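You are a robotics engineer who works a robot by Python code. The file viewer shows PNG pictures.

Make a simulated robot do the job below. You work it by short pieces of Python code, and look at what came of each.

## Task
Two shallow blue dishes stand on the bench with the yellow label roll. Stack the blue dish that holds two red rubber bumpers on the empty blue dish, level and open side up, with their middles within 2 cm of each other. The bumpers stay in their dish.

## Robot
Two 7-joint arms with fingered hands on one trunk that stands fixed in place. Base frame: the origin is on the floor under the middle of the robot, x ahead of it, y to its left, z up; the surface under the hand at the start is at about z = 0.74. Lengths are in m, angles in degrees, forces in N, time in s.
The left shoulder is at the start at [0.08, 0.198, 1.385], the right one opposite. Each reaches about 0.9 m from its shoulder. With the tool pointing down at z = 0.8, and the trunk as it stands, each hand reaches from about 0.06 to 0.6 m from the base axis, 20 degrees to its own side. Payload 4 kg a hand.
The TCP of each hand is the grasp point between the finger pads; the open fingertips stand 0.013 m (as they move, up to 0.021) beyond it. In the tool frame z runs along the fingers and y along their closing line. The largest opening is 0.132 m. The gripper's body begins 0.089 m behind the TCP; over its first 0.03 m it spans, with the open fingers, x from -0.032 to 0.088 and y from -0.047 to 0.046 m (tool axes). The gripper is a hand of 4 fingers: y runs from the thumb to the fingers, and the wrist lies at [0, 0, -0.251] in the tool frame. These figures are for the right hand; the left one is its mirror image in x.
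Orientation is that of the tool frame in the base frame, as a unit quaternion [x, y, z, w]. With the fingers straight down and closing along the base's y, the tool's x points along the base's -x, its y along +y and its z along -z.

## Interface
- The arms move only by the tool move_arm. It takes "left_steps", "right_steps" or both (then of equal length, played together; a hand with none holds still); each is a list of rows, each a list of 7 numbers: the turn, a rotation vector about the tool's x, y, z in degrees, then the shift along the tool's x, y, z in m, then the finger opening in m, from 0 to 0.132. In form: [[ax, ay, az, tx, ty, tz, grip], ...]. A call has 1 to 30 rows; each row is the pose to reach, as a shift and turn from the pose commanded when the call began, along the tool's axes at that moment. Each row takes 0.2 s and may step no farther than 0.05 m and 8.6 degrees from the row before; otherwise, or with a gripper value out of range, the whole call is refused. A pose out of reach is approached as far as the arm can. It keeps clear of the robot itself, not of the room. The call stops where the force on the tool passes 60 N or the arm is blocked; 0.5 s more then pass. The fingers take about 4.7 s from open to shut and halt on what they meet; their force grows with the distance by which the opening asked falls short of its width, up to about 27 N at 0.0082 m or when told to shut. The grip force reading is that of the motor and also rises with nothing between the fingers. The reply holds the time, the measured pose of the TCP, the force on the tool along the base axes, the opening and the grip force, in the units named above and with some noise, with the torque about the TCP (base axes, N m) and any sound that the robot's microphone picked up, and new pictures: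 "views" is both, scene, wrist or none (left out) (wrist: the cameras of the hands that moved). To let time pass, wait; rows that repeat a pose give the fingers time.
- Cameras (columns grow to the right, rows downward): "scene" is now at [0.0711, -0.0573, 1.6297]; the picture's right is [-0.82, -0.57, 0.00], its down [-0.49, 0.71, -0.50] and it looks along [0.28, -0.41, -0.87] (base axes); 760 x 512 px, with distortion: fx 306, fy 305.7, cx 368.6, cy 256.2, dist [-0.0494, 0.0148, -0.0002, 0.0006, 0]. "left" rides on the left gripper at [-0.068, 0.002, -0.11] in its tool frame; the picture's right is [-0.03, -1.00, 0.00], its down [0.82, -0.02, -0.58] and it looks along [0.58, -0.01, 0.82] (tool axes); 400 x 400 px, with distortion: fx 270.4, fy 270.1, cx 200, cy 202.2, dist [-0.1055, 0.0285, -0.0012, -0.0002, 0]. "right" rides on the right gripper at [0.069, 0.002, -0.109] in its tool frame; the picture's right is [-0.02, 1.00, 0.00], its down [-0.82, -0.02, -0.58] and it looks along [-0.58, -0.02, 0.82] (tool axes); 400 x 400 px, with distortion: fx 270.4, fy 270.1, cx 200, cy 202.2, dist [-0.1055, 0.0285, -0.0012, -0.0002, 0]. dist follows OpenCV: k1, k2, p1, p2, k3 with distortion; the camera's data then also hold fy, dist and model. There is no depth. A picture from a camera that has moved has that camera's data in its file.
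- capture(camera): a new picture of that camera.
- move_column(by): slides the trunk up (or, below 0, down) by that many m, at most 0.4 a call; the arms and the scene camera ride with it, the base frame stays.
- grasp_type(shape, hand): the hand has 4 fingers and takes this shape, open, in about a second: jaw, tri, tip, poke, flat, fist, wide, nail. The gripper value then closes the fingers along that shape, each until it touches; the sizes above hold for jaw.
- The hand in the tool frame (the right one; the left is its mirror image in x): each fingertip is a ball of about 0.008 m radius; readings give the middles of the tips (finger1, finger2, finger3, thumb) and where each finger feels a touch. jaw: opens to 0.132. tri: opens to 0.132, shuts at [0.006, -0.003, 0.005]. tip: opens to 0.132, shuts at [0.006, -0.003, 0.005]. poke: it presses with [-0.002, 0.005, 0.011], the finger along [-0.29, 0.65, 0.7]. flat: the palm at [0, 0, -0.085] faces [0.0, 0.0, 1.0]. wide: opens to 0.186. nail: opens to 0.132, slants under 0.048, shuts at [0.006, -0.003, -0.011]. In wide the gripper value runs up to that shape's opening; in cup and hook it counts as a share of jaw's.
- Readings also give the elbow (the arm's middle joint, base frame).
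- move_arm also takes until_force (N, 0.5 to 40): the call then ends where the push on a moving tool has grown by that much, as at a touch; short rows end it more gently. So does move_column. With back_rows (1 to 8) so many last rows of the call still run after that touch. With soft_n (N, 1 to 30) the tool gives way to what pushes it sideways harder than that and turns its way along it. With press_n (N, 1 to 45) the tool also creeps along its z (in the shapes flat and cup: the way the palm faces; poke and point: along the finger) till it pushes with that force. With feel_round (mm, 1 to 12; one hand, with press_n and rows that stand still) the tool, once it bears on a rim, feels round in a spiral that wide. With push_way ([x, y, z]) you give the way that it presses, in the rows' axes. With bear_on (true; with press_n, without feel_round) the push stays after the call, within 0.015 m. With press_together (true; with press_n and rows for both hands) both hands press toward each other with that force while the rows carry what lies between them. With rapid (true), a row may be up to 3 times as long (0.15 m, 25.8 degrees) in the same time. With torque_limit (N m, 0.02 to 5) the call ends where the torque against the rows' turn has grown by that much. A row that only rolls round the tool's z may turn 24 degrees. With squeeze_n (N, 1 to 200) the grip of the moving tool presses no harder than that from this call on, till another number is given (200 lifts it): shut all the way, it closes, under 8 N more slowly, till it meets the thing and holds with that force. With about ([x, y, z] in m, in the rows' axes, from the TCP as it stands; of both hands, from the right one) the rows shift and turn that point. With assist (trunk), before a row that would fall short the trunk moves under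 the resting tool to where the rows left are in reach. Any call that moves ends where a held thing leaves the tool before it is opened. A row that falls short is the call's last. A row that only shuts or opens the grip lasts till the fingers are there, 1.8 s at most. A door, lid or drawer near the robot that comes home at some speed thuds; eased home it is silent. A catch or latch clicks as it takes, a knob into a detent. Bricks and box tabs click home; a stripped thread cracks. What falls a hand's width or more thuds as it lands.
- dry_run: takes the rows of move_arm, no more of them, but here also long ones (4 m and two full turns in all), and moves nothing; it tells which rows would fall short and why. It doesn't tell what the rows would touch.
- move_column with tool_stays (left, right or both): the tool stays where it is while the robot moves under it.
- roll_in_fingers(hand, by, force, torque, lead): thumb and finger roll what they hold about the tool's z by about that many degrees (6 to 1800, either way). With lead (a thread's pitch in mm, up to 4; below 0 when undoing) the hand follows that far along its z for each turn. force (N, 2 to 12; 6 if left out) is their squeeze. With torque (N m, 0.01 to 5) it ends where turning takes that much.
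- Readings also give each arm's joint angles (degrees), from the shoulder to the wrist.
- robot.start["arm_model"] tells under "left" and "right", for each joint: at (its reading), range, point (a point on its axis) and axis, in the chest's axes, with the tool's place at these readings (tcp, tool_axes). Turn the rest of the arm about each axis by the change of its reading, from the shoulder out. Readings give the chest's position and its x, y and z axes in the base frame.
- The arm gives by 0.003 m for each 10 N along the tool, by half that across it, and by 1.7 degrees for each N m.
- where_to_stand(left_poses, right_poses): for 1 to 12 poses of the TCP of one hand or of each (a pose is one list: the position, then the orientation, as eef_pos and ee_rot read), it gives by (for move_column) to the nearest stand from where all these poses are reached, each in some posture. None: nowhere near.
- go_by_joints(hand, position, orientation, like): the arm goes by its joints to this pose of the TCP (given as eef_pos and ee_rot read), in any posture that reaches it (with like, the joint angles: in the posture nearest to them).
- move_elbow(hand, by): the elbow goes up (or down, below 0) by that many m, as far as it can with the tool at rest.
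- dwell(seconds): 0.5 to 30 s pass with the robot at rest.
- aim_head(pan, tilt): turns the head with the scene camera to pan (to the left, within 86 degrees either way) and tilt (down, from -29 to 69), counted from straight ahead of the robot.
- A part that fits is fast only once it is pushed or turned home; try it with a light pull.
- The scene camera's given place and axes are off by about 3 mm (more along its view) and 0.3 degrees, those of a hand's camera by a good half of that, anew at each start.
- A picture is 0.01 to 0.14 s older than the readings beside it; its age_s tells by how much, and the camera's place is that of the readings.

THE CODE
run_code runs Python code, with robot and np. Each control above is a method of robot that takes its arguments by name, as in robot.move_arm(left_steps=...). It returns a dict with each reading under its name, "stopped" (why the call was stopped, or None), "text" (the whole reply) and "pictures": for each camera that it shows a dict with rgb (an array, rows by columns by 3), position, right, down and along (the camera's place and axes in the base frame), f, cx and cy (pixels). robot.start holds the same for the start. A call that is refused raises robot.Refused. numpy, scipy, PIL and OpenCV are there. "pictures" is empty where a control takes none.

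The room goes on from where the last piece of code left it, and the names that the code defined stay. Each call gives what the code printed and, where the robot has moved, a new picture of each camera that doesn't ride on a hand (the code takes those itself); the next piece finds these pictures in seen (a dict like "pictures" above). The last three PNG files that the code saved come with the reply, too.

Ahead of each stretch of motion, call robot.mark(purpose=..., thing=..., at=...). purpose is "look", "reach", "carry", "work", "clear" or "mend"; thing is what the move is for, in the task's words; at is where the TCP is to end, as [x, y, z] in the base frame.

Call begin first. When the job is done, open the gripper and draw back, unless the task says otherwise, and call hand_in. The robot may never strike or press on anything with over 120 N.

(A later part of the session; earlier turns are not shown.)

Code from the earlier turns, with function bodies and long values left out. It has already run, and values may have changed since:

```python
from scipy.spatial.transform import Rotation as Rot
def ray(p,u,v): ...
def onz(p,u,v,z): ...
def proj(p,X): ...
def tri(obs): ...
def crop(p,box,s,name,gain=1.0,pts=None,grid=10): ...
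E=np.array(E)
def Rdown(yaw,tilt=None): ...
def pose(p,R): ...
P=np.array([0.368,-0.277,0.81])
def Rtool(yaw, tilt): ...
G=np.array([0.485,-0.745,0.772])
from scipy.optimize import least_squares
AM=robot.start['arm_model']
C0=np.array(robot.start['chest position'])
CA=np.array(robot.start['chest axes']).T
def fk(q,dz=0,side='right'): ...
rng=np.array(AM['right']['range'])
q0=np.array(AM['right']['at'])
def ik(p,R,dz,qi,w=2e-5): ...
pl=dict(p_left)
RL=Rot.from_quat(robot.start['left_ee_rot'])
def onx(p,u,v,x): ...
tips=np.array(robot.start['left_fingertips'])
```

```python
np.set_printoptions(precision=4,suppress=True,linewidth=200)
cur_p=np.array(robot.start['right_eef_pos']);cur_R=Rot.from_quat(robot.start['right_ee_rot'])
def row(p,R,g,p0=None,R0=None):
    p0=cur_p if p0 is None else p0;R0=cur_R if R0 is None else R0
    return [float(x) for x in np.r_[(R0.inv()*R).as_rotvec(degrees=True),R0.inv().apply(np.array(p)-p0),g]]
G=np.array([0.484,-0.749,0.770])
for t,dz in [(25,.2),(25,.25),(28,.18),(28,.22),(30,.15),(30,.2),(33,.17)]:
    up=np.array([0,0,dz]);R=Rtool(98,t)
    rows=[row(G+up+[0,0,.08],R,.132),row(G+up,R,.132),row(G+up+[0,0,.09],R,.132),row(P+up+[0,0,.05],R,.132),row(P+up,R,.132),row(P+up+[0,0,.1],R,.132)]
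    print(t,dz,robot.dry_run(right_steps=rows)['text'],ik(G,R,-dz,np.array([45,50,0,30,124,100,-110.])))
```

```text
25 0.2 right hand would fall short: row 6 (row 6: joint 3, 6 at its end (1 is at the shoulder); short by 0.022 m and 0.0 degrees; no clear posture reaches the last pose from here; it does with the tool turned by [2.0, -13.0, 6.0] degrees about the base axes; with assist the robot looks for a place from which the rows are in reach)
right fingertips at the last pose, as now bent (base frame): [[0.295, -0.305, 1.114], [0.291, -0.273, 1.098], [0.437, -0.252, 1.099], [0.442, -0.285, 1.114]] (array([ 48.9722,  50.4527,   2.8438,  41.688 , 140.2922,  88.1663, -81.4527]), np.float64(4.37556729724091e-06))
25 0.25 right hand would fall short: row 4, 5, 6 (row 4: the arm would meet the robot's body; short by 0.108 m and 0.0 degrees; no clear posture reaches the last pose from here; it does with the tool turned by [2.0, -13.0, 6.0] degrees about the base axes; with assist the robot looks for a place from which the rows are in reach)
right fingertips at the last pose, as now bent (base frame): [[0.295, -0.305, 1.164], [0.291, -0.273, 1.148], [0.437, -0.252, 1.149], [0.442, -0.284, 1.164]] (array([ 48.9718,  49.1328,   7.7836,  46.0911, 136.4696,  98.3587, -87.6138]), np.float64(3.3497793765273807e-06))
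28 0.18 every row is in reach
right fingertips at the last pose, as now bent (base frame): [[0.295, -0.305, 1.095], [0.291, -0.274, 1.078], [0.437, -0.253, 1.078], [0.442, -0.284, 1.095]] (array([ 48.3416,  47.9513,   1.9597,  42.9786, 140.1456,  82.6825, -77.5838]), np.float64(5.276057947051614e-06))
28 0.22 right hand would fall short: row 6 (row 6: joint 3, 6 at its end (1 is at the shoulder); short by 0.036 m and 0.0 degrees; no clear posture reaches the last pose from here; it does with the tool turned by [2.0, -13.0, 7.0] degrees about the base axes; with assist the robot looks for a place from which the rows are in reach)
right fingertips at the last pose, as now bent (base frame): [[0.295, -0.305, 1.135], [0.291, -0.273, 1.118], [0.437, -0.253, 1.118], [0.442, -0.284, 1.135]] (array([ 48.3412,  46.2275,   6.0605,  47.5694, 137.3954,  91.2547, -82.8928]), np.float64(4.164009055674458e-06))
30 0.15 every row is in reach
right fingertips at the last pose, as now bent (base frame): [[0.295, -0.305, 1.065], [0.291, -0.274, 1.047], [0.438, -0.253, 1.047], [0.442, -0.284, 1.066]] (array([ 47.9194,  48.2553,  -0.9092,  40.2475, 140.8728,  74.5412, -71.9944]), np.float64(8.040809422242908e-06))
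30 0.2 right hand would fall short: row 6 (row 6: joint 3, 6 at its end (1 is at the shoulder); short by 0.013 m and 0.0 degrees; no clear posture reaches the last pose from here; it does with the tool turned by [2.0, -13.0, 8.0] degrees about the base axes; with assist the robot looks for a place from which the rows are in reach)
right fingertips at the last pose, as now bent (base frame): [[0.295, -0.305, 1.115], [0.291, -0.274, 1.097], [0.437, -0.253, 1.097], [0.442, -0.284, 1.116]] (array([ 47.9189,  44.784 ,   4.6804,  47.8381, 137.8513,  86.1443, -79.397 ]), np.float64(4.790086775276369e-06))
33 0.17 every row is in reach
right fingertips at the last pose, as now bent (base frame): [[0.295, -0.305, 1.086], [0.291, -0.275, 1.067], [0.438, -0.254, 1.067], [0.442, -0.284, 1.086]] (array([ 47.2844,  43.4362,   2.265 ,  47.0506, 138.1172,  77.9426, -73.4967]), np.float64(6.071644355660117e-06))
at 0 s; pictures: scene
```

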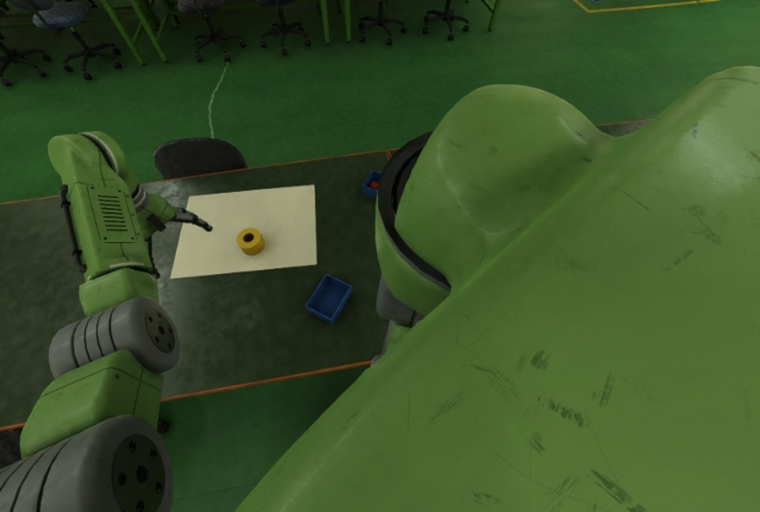

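```python
def ease(n,a=0.3):
    t=(np.arange(n)+.5)/n;v=np.minimum(1,np.minimum(t,1-t)/a);s=np.cumsum(v);return s/s[-1]
def bez(pts,s):
    pts=[np.array(p,float) for p in pts]
    while len(pts)>1: pts=[a+(b-a)*s for a,b in zip(pts[:-1],pts[1:])]
    return pts[0]
def path(ctrl,R,g,n,a=0.3):
    rv=(cur_R.inv()*R).as_rotvec()
    return [row(bez([cur_p]+list(ctrl),s),cur_R*Rot.from_rotvec(rv*s),g) for s in ease(n,a)]
def show(r):
    print('\n'.join(l for l in r['text'].split('\n') if not l.startswith('left_') or 'eef_pos' in l))
Rg=Rtool(98,28);pre=G+[0,0,.17+.075]
rows=path([pre],Rg,.186,18)
d=np.diff(np.vstack([np.zeros(7),rows]),axis=0);print(np.linalg.norm(d[:,:3],axis=1).max(),np.linalg.norm(d[:,3:6],axis=1).max())
t=robot.dry_run(right_steps=[r[:6]+[.132] for r in rows])['text'];print(t)
assert 'every row' in t
robot.mark(purpose='reach',thing='blue dish with two red rubber bumpers',at=[float(x) for x in G])
r=robot.grasp_type(shape='wide',hand='right')
r=robot.move_arm(right_steps=rows,views='wrist');cur_p,cur_R=pre,Rg
w1=r['pictures']['right'];show(r)
if r['stopped'] is None:
    r=robot.move_column(by=-0.17);cur_p=cur_p+[0,0,-.17];show(r)
w2=robot.capture(camera='right')['pictures']['right']
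crop(w1,(0,0,400,400),2,'a.png',1.4,grid=20);crop(w2,(0,0,400,400),3,'b.png',1.4,grid=20)
```

```text
7.991556578719007 0.03333991966660935
every row is in reach
right fingertips at the last pose, as now bent (base frame): [[0.411, -0.777, 1.021], [0.407, -0.746, 1.004], [0.554, -0.725, 1.004], [0.558, -0.757, 1.021]]
time: 5.5
left_eef_pos: [0.6276, -0.1046, 1.0525]
right_eef_pos: [0.4806, -0.7471, 1.0181]
right_ee_rot: [0.731, -0.637, 0.184, 0.16]
right_ft_force: [0.0, -0.1, 0.0]
right_moment: [0.05, 0.01, 0.03]
right_finger_gap: 0.1861
right_finger_force: 0.0
right_shape: wide
right_fingertips: [[0.018, 0.1016, -0.013], [-0.0181, 0.1019, -0.013], [-0.0169, -0.1025, -0.013], [0.019, -0.1008, -0.0142]]
right_joint angles: [48.5, 35.9, 33.6, 30.6, 137.4, 91.2, -82.9]
right_elbow: [0.2567, -0.3985, 1.2231]
right joints allow a turn about the tool's z of: [260.0, -90.0]
trunk travel left (down, up): [-0.795, 0.045]
chest position: [0.0051, -0.0034, 1.3857]
chest axes: [[1.0, 0.0, -0.0031], [0.0, 1.0, 0.0024], [0.0031, -0.0024, 1.0]]
head pan, tilt: [-55.6, 59.9]
time: 8.2
left_eef_pos: [0.6268, -0.1038, 0.8838]
right_eef_pos: [0.4813, -0.7475, 0.8497]
right_ee_rot: [0.731, -0.637, 0.183, 0.16]
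right_ft_force: [-1.1, -0.3, 0.1]
right_moment: [0.01, 0.01, 0.01]
right_finger_gap: 0.1861
right_finger_force: 0.0
right_shape: wide
right_fingertips: [[0.018, 0.1016, -0.013], [-0.0181, 0.1019, -0.013], [-0.0169, -0.1025, -0.013], [0.019, -0.1008, -0.0142]]
right_joint angles: [48.5, 35.8, 34.2, 29.9, 137.5, 90.9, -82.7]
right_elbow: [0.2582, -0.3972, 1.0565]
trunk travel left (down, up): [-0.625, 0.215]
chest position: [0.0036, -0.0032, 1.2154]
chest axes: [[1.0, 0.0, -0.0029], [0.0, 1.0, 0.0023], [0.0029, -0.0023, 1.0]]
head pan, tilt: [-55.6, 59.9]
at 8 s; pictures: scene, a.png, b.png
```

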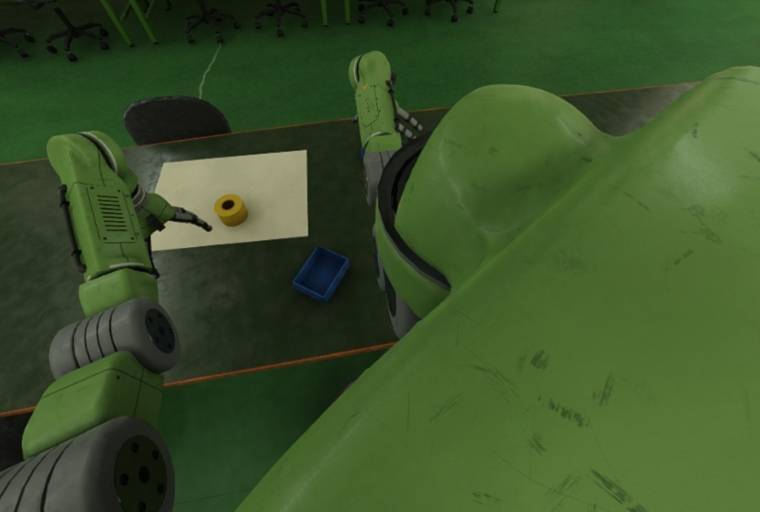

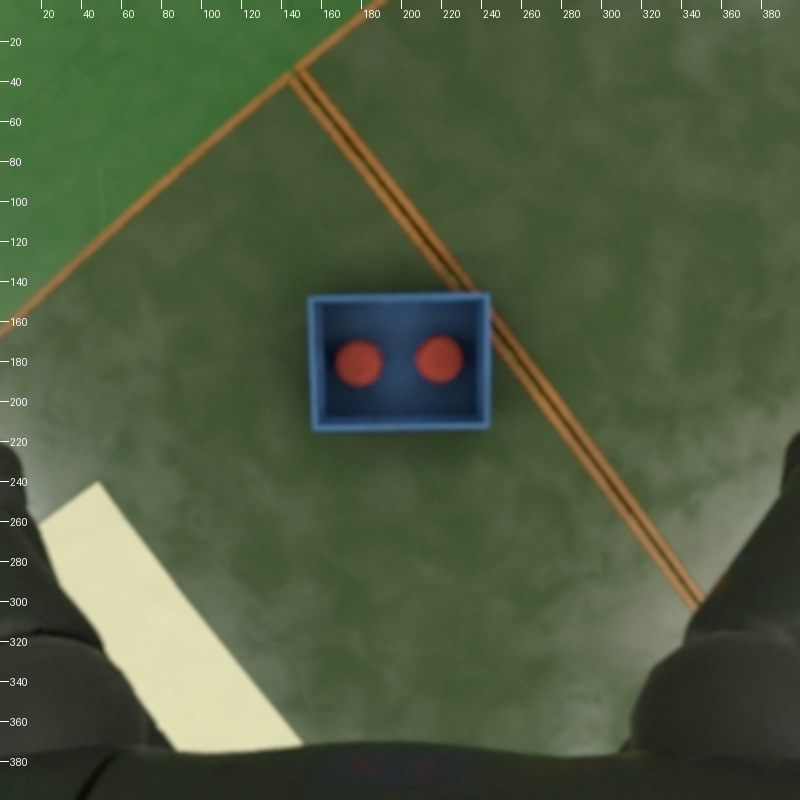

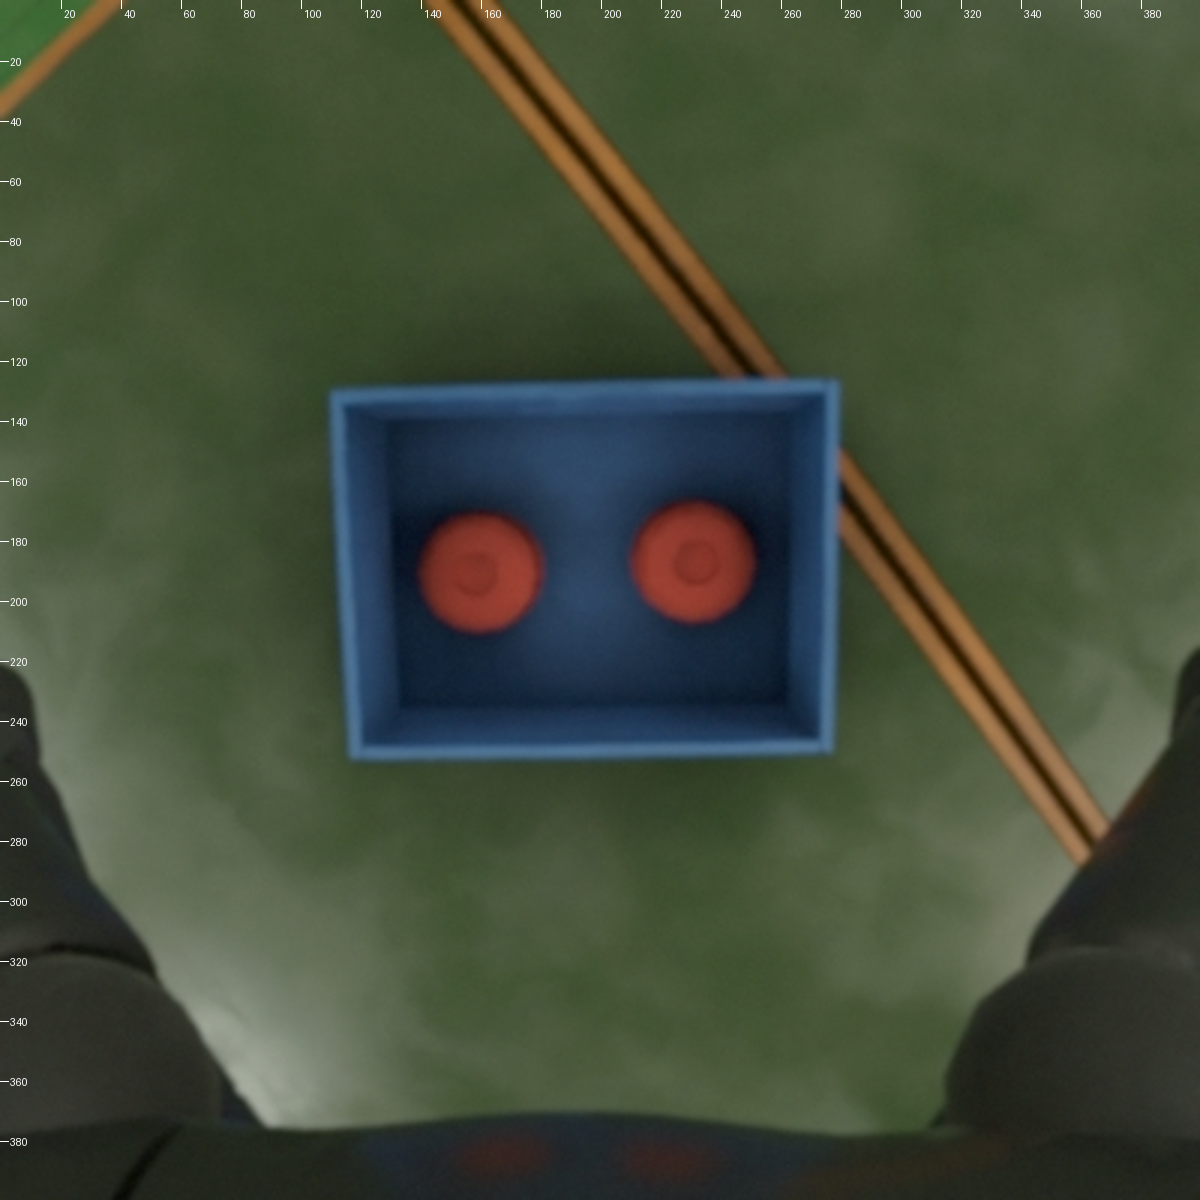

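```python
c2=[(111.8,131.5),(277.2,128.2),(275.2,247.8),(118.2,250.2)]
c1=[(155,149),(243,147.5),(242.5,212.5),(157,213.5)]
def rim(x):
    loc=np.array([[1,-1,0],[-1,-1,0],[-1,1,0],[1,1,0]])*[x[4]/2,x[5]/2,0]
    return Rot.from_euler('z',x[3],degrees=True).apply(loc)+x[:3]
s=least_squares(lambda x:np.r_[(proj(w1,rim(x))-c1).ravel(),(proj(w2,rim(x))-c2).ravel()],[.48,-.75,.78,8,.117,.087])
print(s.x,s.fun.round(1))
F=np.array([onz(w2,*c,.78) for c in c2]);print(F,F.mean(0))
rs=[robot.capture(camera='scene') for i in range(5)]
print(np.array([x.get('right_eef_pos',[0,0,0]) for x in rs]))
s2=rs[-1]['pictures']['scene'];l2=robot.capture(camera='left')['pictures']['left']
crop(s2,(285,238,357,310),13,'a.png',1.5,pts=proj(s2,E))
crop(l2,(200,150,400,350),5,'b.png',1.5,pts=proj(l2,E))
```

```text
[ 0.4844 -0.7409  0.7854  7.5851  0.1157  0.0859] [-0.3  1.2 -0.5  1.2 -0.   0.7 -0.   0.9  0.1 -0.7  0.1 -0.6  0.2 -0.2  0.  -0.7]
[[ 0.5494 -0.7759  0.78  ]
 [ 0.4314 -0.7916  0.78  ]
 [ 0.4199 -0.7043  0.78  ]
 [ 0.5377 -0.6883  0.78  ]] [ 0.4846 -0.74    0.78  ]
[[0 0 0]
 [0 0 0]
 [0 0 0]
 [0 0 0]
 [0 0 0]]
at 8 s; pictures: a.png, b.png
```

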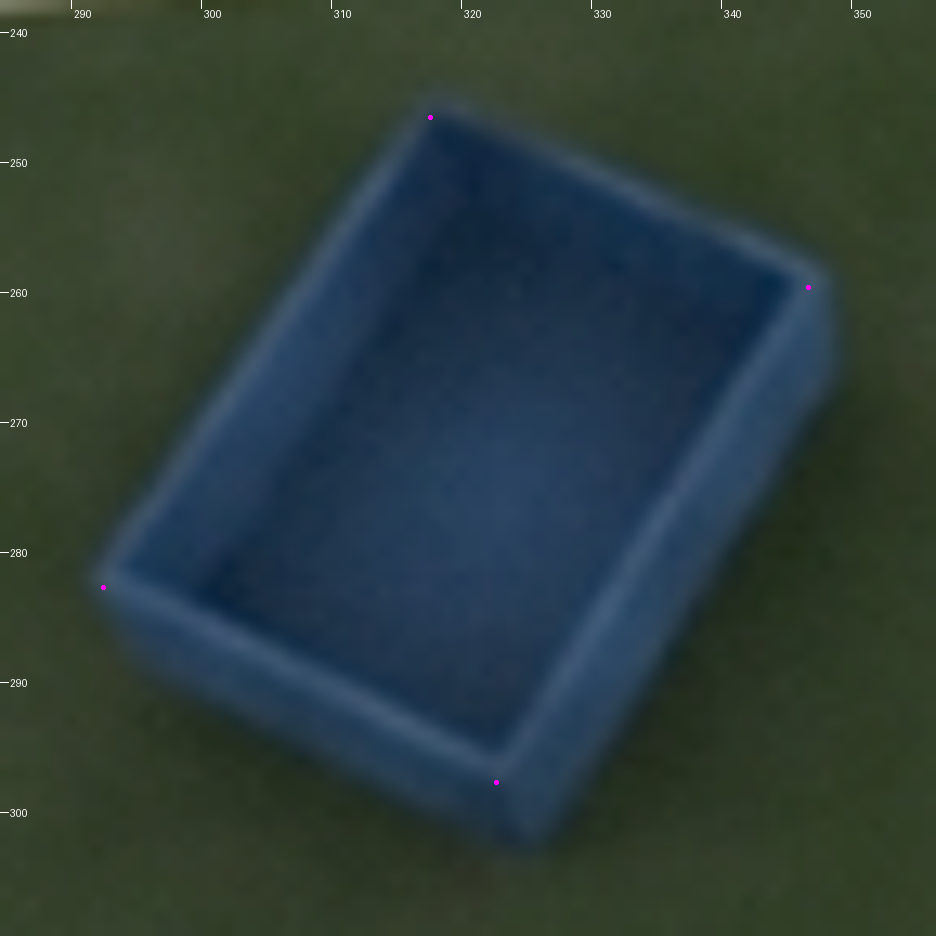

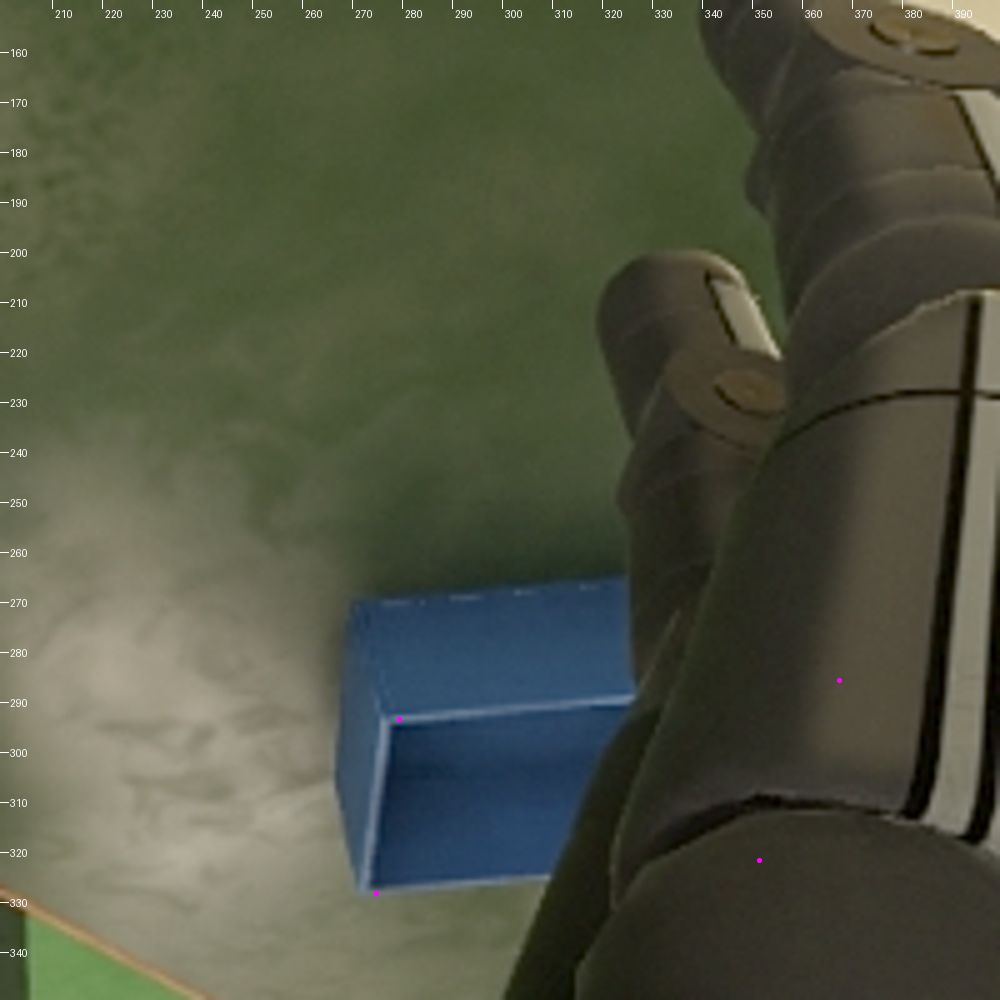

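```python
cur_p=np.array([0.4811,-0.7473,0.8491])
Rg=Rtool(97.6,28);G=np.array([0.4846,-0.7415,0.774])
rows=path([G+[0,0,.035],G],Rg,.152,7)
robot.mark(purpose='reach',thing='blue dish with two red rubber bumpers',at=[float(x) for x in G])
rows.append(rows[-1][:6]+[0.105])
r=robot.move_arm(right_steps=rows,views='wrist',squeeze_n=12);cur_p,cur_R=G,Rg
show(r);w3=r['pictures']['right'];crop(w3,(0,0,400,400),3,'a.png',1.5,grid=20)
```

```text
time: 11.5
left_eef_pos: [0.6282, -0.1034, 0.8827]
right_eef_pos: [0.4845, -0.7441, 0.7729]
right_ee_rot: [0.731, -0.637, 0.183, 0.16]
right_ft_force: [-0.2, -0.5, -0.5]
right_moment: [-0.03, -0.06, 0.0]
right_finger_gap: 0.1166
right_finger_force: 12.3
right_shape: wide
right_fingertips: [[0.0188, 0.0649, 0.0066], [-0.0184, 0.0665, 0.0054], [-0.0184, -0.0646, 0.0056], [0.0179, -0.0645, 0.0053]]
right_touch: [[0.0182, 0.0599, 0.0057], [-0.0185, 0.06, 0.0066], [-0.0184, -0.0605, 0.0057], [0.018, -0.0593, 0.0038]]
right_joint angles: [47.8, 38.8, 22.8, 27.7, 141.0, 78.3, -74.2]
right_elbow: [0.262, -0.397, 1.0361]
right joints allow a turn about the tool's z of: [250.0, -100.0]
trunk travel left (down, up): [-0.625, 0.215]
chest position: [0.0038, -0.0033, 1.2154]
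chest axes: [[1.0, 0.0, -0.0031], [0.0, 1.0, 0.0024], [0.0031, -0.0024, 1.0]]
head pan, tilt: [-55.6, 59.9]
at 11 s; pictures: scene, a.png
```

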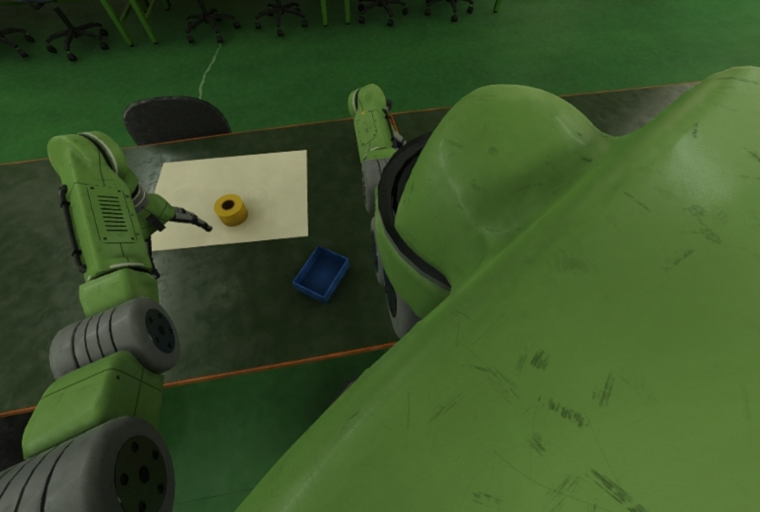

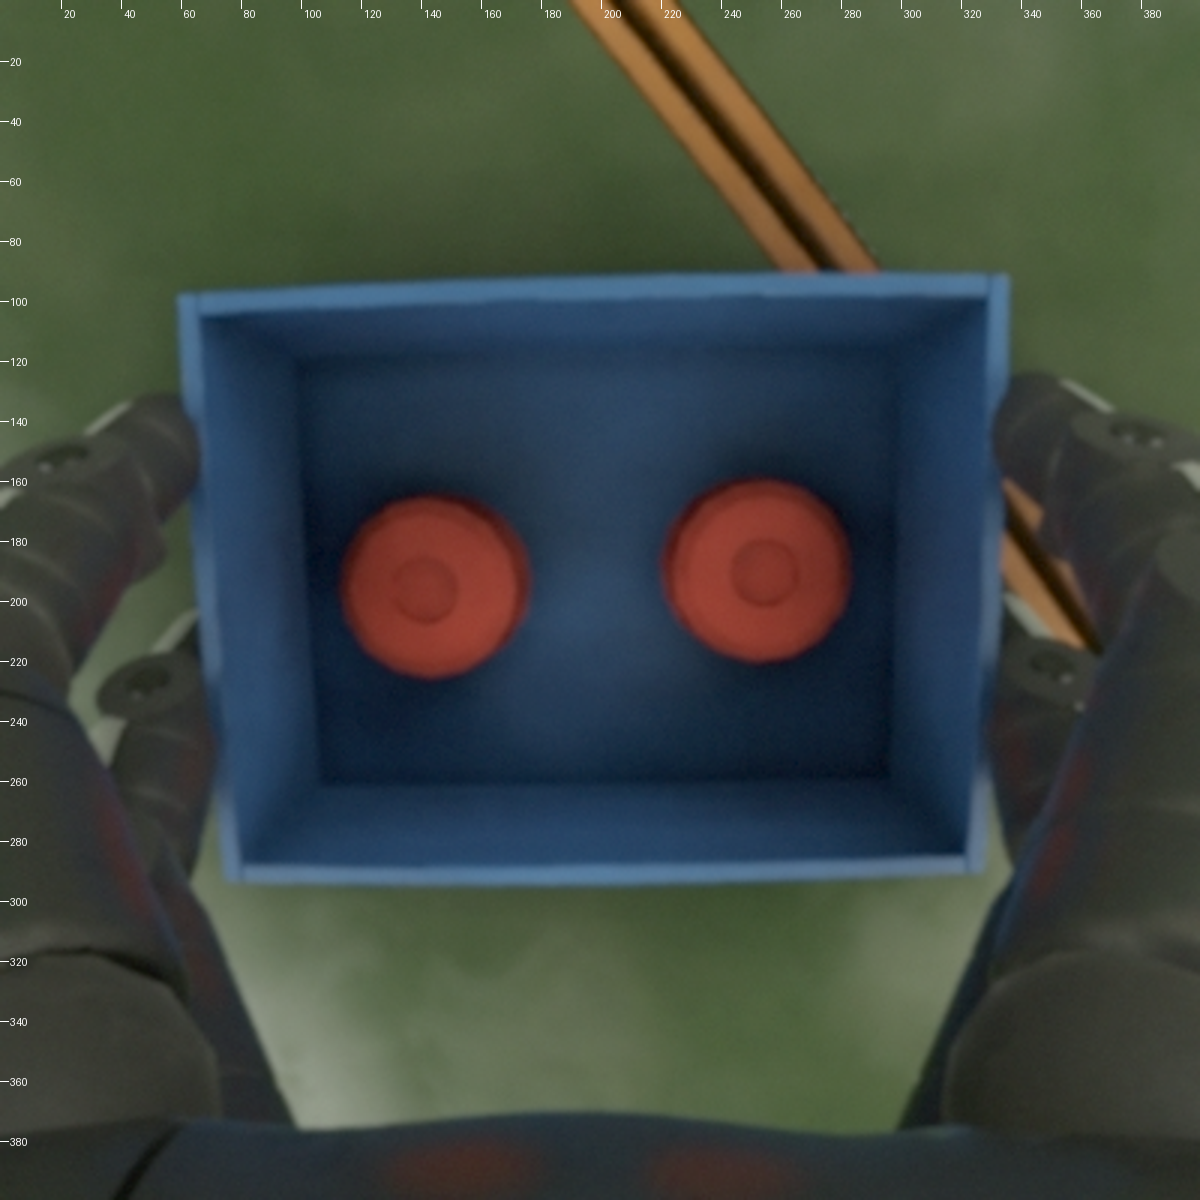

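```python
LOC=np.array([[1,-1,0],[-1,-1,0],[-1,1,0],[1,1,0]])*[.117/2,.087/2,0]
def fit6(p,c,x0):
    s=least_squares(lambda x:(proj(p,Rot.from_euler('xyz',x[3:],degrees=True).apply(LOC)+x[:3])-c).ravel(),x0,x_scale=[.01]*3+[1]*3)
    return s.x,s.fun.round(1)
c3=[(62.8,101.2),(331.8,94.8),(324.5,287.5),(77.2,290.5)]
x3,e=fit6(w3,c3,[.48,-.74,.78,0,0,8]);print(x3,e)
tp=np.array(r['right_eef_pos']);tR=Rot.from_quat(r['right_ee_rot'])
print('tips',tR.apply(r['right_fingertips'])+tp,'offset',x3[:3]-tp)
Er=np.array([onz(p_right,*q,.781) for q in [(306,219),(301.5,263)]]);print(Er-E[[1,0]])
Es=np.array([onz(s2,285+u/13-.5,238+v/13-.5,.781) for u,v in [(437,102),(817,275),(503,770),(107,575)]]);print(Es.mean(0),E.mean(0))
print(np.degrees(np.arctan2(*(E[0]-E[1]+E[3]-E[2])[[1,0]])),np.degrees(np.arctan2(*(E[3]-E[0]+E[2]-E[1])[[1,0]])))
cur_p=np.array([0.4845,-0.7433,0.7732]);cur_R=Rtool(97.8,28.1)
H=np.array([0.366,-0.281,0.842])
Rp=Rtool(97.4,28.1)
rows=path([cur_p+[0,0,.09],cur_p+[0,0,.10],H+[0.02,-0.08,.035],H+[0,0,.03],H],Rp,.105,22)
d=np.diff(np.vstack([np.zeros(7),rows]),axis=0);print(np.linalg.norm(d[:,3:6],axis=1).round(3))
print(np.array([cur_p+cur_R.apply(x[3:6]) for x in rows]).round(3))
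print(robot.dry_run(right_steps=rows)['text'])
```

```text
[ 0.4851 -0.7406  0.7832  0.0899  0.1316  7.6827] [-0.1  0.1  0.   0.1  0.1 -0.1 -0.  -0.1]
tips [[ 0.4229 -0.7725  0.776 ]
 [ 0.4167 -0.7396  0.7595]
 [ 0.5466 -0.7218  0.7592]
 [ 0.5509 -0.7534  0.7766]] offset [0.0006 0.0035 0.0103]
[[-0.005  -0.0001 -0.0004]
 [-0.006  -0.0001  0.0004]]
[ 0.3684 -0.2798  0.781 ] [ 0.3676 -0.2769  0.7808]
7.367719700815187 97.20462160305497
[0.002 0.006 0.01  0.012 0.014 0.017 0.025 0.033 0.042 0.049 0.053 0.055 0.053 0.049 0.041 0.032 0.019 0.011 0.006 0.004 0.002 0.001]
[[ 0.484 -0.743  0.775]
 [ 0.484 -0.743  0.782]
 [ 0.484 -0.743  0.792]
 [ 0.484 -0.742  0.804]
 [ 0.483 -0.737  0.818]
 [ 0.48  -0.727  0.831]
 [ 0.475 -0.706  0.844]
 [ 0.467 -0.676  0.854]
 [ 0.457 -0.636  0.861]
 [ 0.445 -0.589  0.866]
 [ 0.431 -0.537  0.869]
 [ 0.418 -0.484  0.87 ]
 [ 0.405 -0.432  0.87 ]
 [ 0.392 -0.385  0.868]
 [ 0.382 -0.345  0.866]
 [ 0.374 -0.314  0.862]
 [ 0.37  -0.296  0.857]
 [ 0.367 -0.287  0.852]
 [ 0.366 -0.283  0.848]
 [ 0.366 -0.281  0.845]
 [ 0.366 -0.281  0.843]
 [ 0.366 -0.281  0.842]]
every row is in reach
right fingertips at the last pose, as now bent (base frame): [[0.306, -0.307, 0.844], [0.301, -0.275, 0.827], [0.431, -0.259, 0.827], [0.435, -0.29, 0.844]]
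at 11 s; pictures: scene
```

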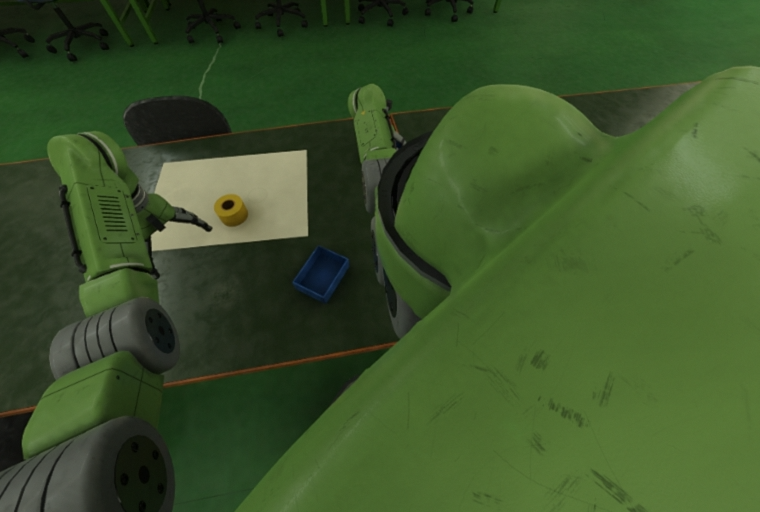

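```python
H=np.array([0.366,-0.281,0.836])
rows=path([cur_p+[0,0,.09],cur_p+[0,0,.10],H+[0.02,-0.08,.04],H+[0,0,.035],H],Rp,.105,25,a=0.22)
d=np.diff(np.vstack([np.zeros(7),rows]),axis=0);assert np.linalg.norm(d[:,3:6],axis=1).max()<.05
robot.mark(purpose='carry',thing='blue dish with two red rubber bumpers',at=[0.366,-0.281,0.811])
r=robot.move_arm(right_steps=rows,views='wrist');cur_p,cur_R=H,Rp
show(r)
w4=robot.capture(camera='right')['pictures']['right'];l4=robot.capture(camera='left')['pictures']['left'];s4=robot.capture(camera='scene')['pictures']['scene']
crop(w4,(0,0,400,400),3,'a.png',1.5,grid=20);crop(l4,(240,250,360,370),9,'b.png',1.5);crop(s4,(265,205,385,325),8,'c.png',1.5)
```

```text
time: 17.8
left_eef_pos: [0.6269, -0.1041, 0.8824]
right_eef_pos: [0.3692, -0.2792, 0.835]
right_ee_rot: [0.729, -0.64, 0.181, 0.161]
right_ft_force: [-0.7, 0.4, -0.5]
right_moment: [0.0, 0.0, 0.02]
right_finger_gap: 0.1157
right_finger_force: 11.6
right_shape: wide
right_fingertips: [[0.0183, 0.0647, 0.0047], [-0.0184, 0.0665, 0.0054], [-0.0184, -0.0646, 0.0056], [0.0179, -0.0645, 0.0053]]
right_touch: [[0.0175, 0.0601, 0.0052], [-0.0179, 0.0598, 0.0059], [-0.0184, -0.0606, 0.0055], [0.0183, -0.06, 0.004]]
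right_joint angles: [-7.6, -44.7, 68.9, 91.7, 89.1, 148.0, -72.9]
right_elbow: [0.0636, -0.1972, 0.9584]
right joints allow a turn about the tool's z of: [260.0, -120.0]
trunk travel left (down, up): [-0.625, 0.215]
chest position: [0.0022, -0.002, 1.2155]
chest axes: [[1.0, 0.0, -0.0023], [0.0, 1.0, 0.0011], [0.0023, -0.0011, 1.0]]
head pan, tilt: [-55.6, 59.9]
at 18 s; pictures: scene, a.png, b.png, c.png
```

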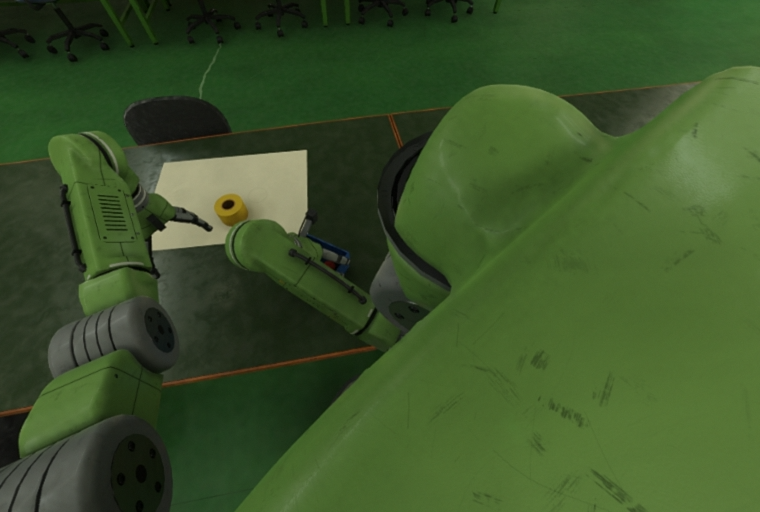

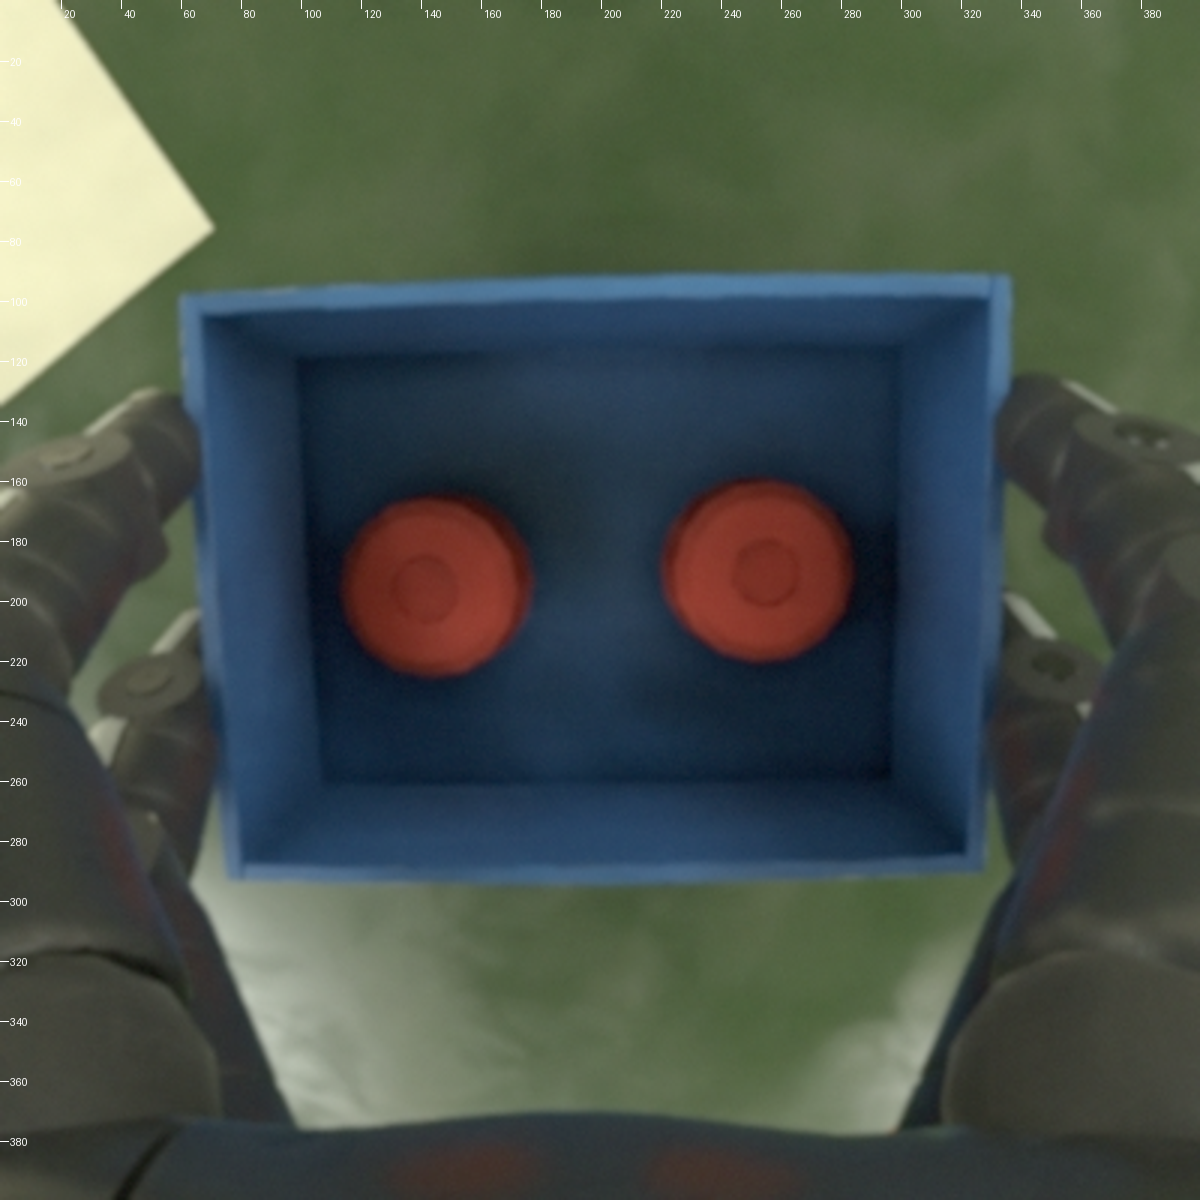

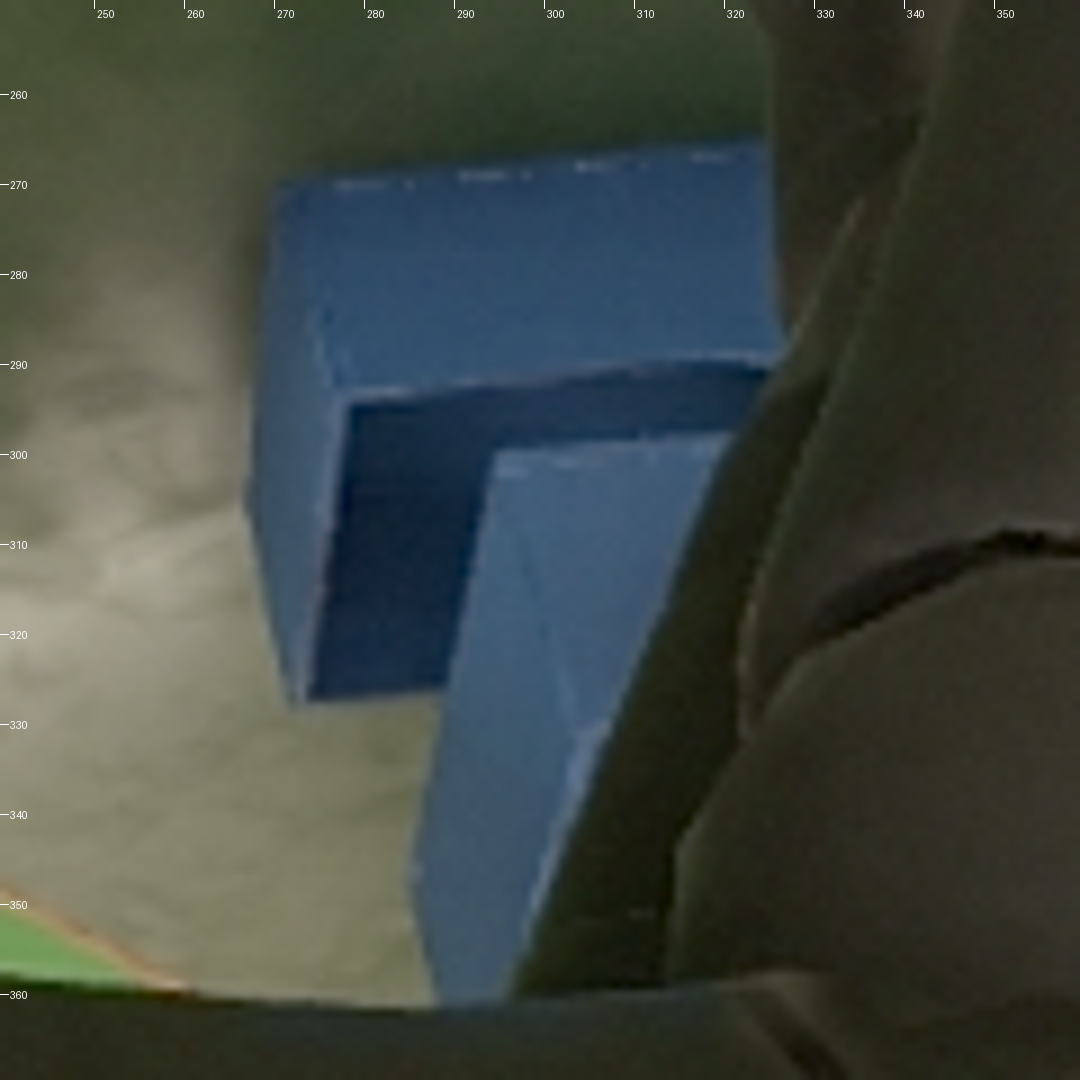

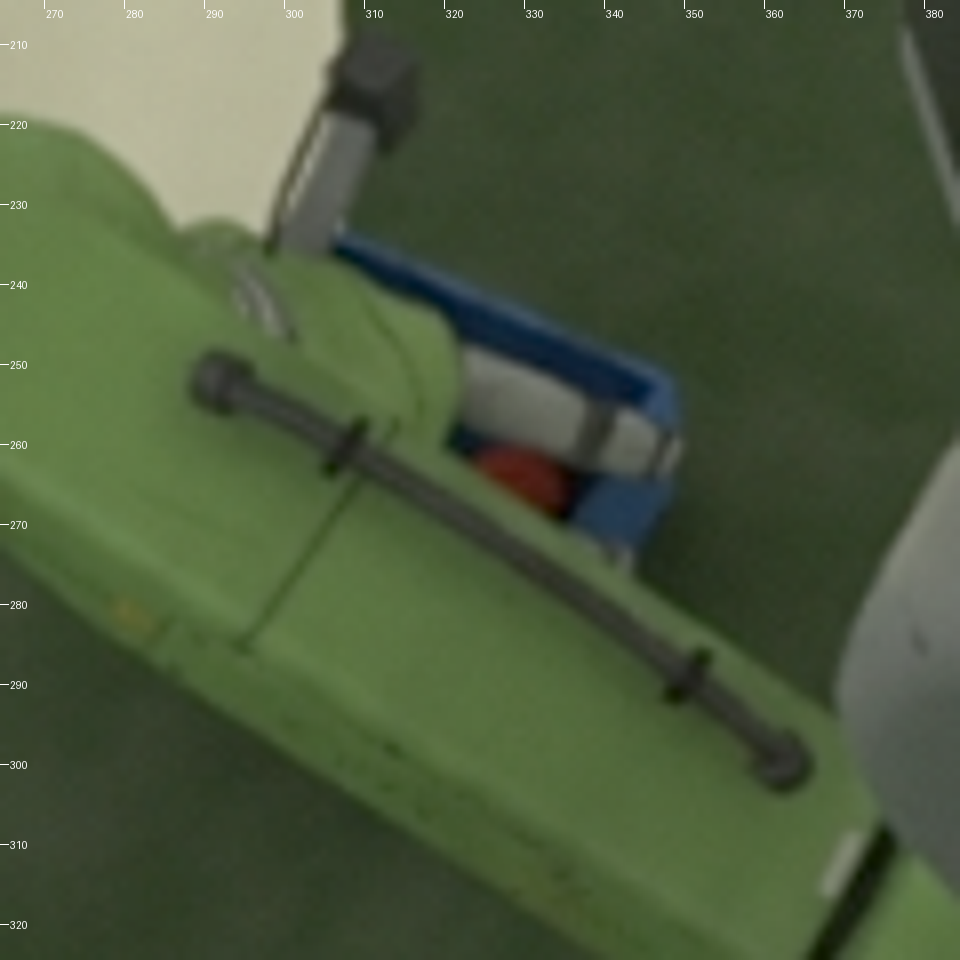

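```python
x4,e=fit6(w4,np.array(c3)+[.6,0],[.37,-.28,.84,0,0,8]);print(x4,e)
print('paper now',onz(w4,71.5,75.7,.741),'scene',onz(p_scene,316.7,263.8,.741),'left',onz(p_left,335,167,.741))
Rz=Rot.from_euler('z',7.3,degrees=True)
f=lambda u,v:(240+u/9-.5,250+v/9-.5)
print('lower',onz(l4,*f(338,398),.781)-Rz.apply([.0435,.0585,0]),onz(l4,*f(298,705),.781)-Rz.apply([-.0435,.0585,0]))
print('upper',onz(l4,*f(495,450),x4[2]-.04)-Rz.apply([.06,.045,0]),onz(l4,*f(410,870),x4[2]-.04)-Rz.apply([-.06,.045,0]),onz(l4,*f(580,730),x4[2])-Rz.apply([.06,.045,0]))
print('upper scene',onz(s4,265+665/8-.5,205+380/8-.5,x4[2])-Rz.apply([-.0585,-.0435,0]),Es.mean(0))
```

```text
[ 0.3703 -0.2763  0.8452  0.1733  0.2545  7.0983] [-0.1  0.1  0.   0.1  0.1 -0.1 -0.  -0.1]
paper now [ 0.4845 -0.3535  0.741 ] scene [ 0.4849 -0.3584  0.741 ] left [ 0.4817 -0.3503  0.741 ]
lower [ 0.3713 -0.271   0.781 ] [ 0.3731 -0.2709  0.781 ]
upper [ 0.3753 -0.2707  0.8052] [ 0.3793 -0.2706  0.8052] [ 0.3771 -0.2698  0.8452]
upper scene [ 0.3697 -0.2798  0.8452] [ 0.3684 -0.2798  0.781 ]
at 18 s; pictures: none, as the robot has not moved
```

```python
zs=[.005,.01,.015,.019]+list(np.arange(.021,.0325,.0012))
rows=[row(H+[-.003*min(1,z/.019),0,-z],Rp,.105) for z in zs]
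robot.mark(purpose='carry',thing='blue dish with two red rubber bumpers',at=[0.366,-0.279,0.811])
r=robot.move_arm(right_steps=rows,views='wrist',until_force=3)
show(r)
w5=robot.capture(camera='right')['pictures']['right'];l5=robot.capture(camera='left')['pictures']['left']
crop(w5,(0,0,400,400),3,'a.png',1.5,grid=20);crop(l5,(240,250,360,370),9,'b.png',1.5)
```

```text
time: 20.2
left_eef_pos: [0.627, -0.104, 0.8825]
right_eef_pos: [0.3665, -0.2812, 0.8125]
right_ee_rot: [0.729, -0.64, 0.181, 0.16]
right_ft_force: [0.1, 0.1, -0.2]
right_moment: [0.03, -0.04, -0.02]
right_finger_gap: 0.1156
right_finger_force: 12.3
right_shape: wide
right_fingertips: [[0.018, 0.0657, 0.0054], [-0.0184, 0.0665, 0.0054], [-0.0184, -0.0646, 0.0056], [0.0179, -0.0645, 0.0053]]
right_touch: [[0.0173, 0.0602, 0.0045], [-0.0177, 0.0593, 0.0056], [-0.0176, -0.0602, 0.0057], [0.0185, -0.0604, 0.004]]
right_joint angles: [-7.6, -41.8, 61.3, 95.1, 91.6, 145.3, -69.9]
right_elbow: [0.0598, -0.2018, 0.9401]
right joints allow a turn about the tool's z of: [260.0, -120.0]
trunk travel left (down, up): [-0.623, 0.217]
chest position: [0.0042, -0.0016, 1.2136]
chest axes: [[1.0, 0.0, -0.0023], [0.0, 1.0, 0.001], [0.0023, -0.001, 1.0]]
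head pan, tilt: [-55.6, 59.9]
stopped in row 9 (right hand): the force on the tool changed by as much as was asked; the commanded pose now lies on the row's line, as far along as the tool got
at 20 s; pictures: scene, a.png, b.png
```

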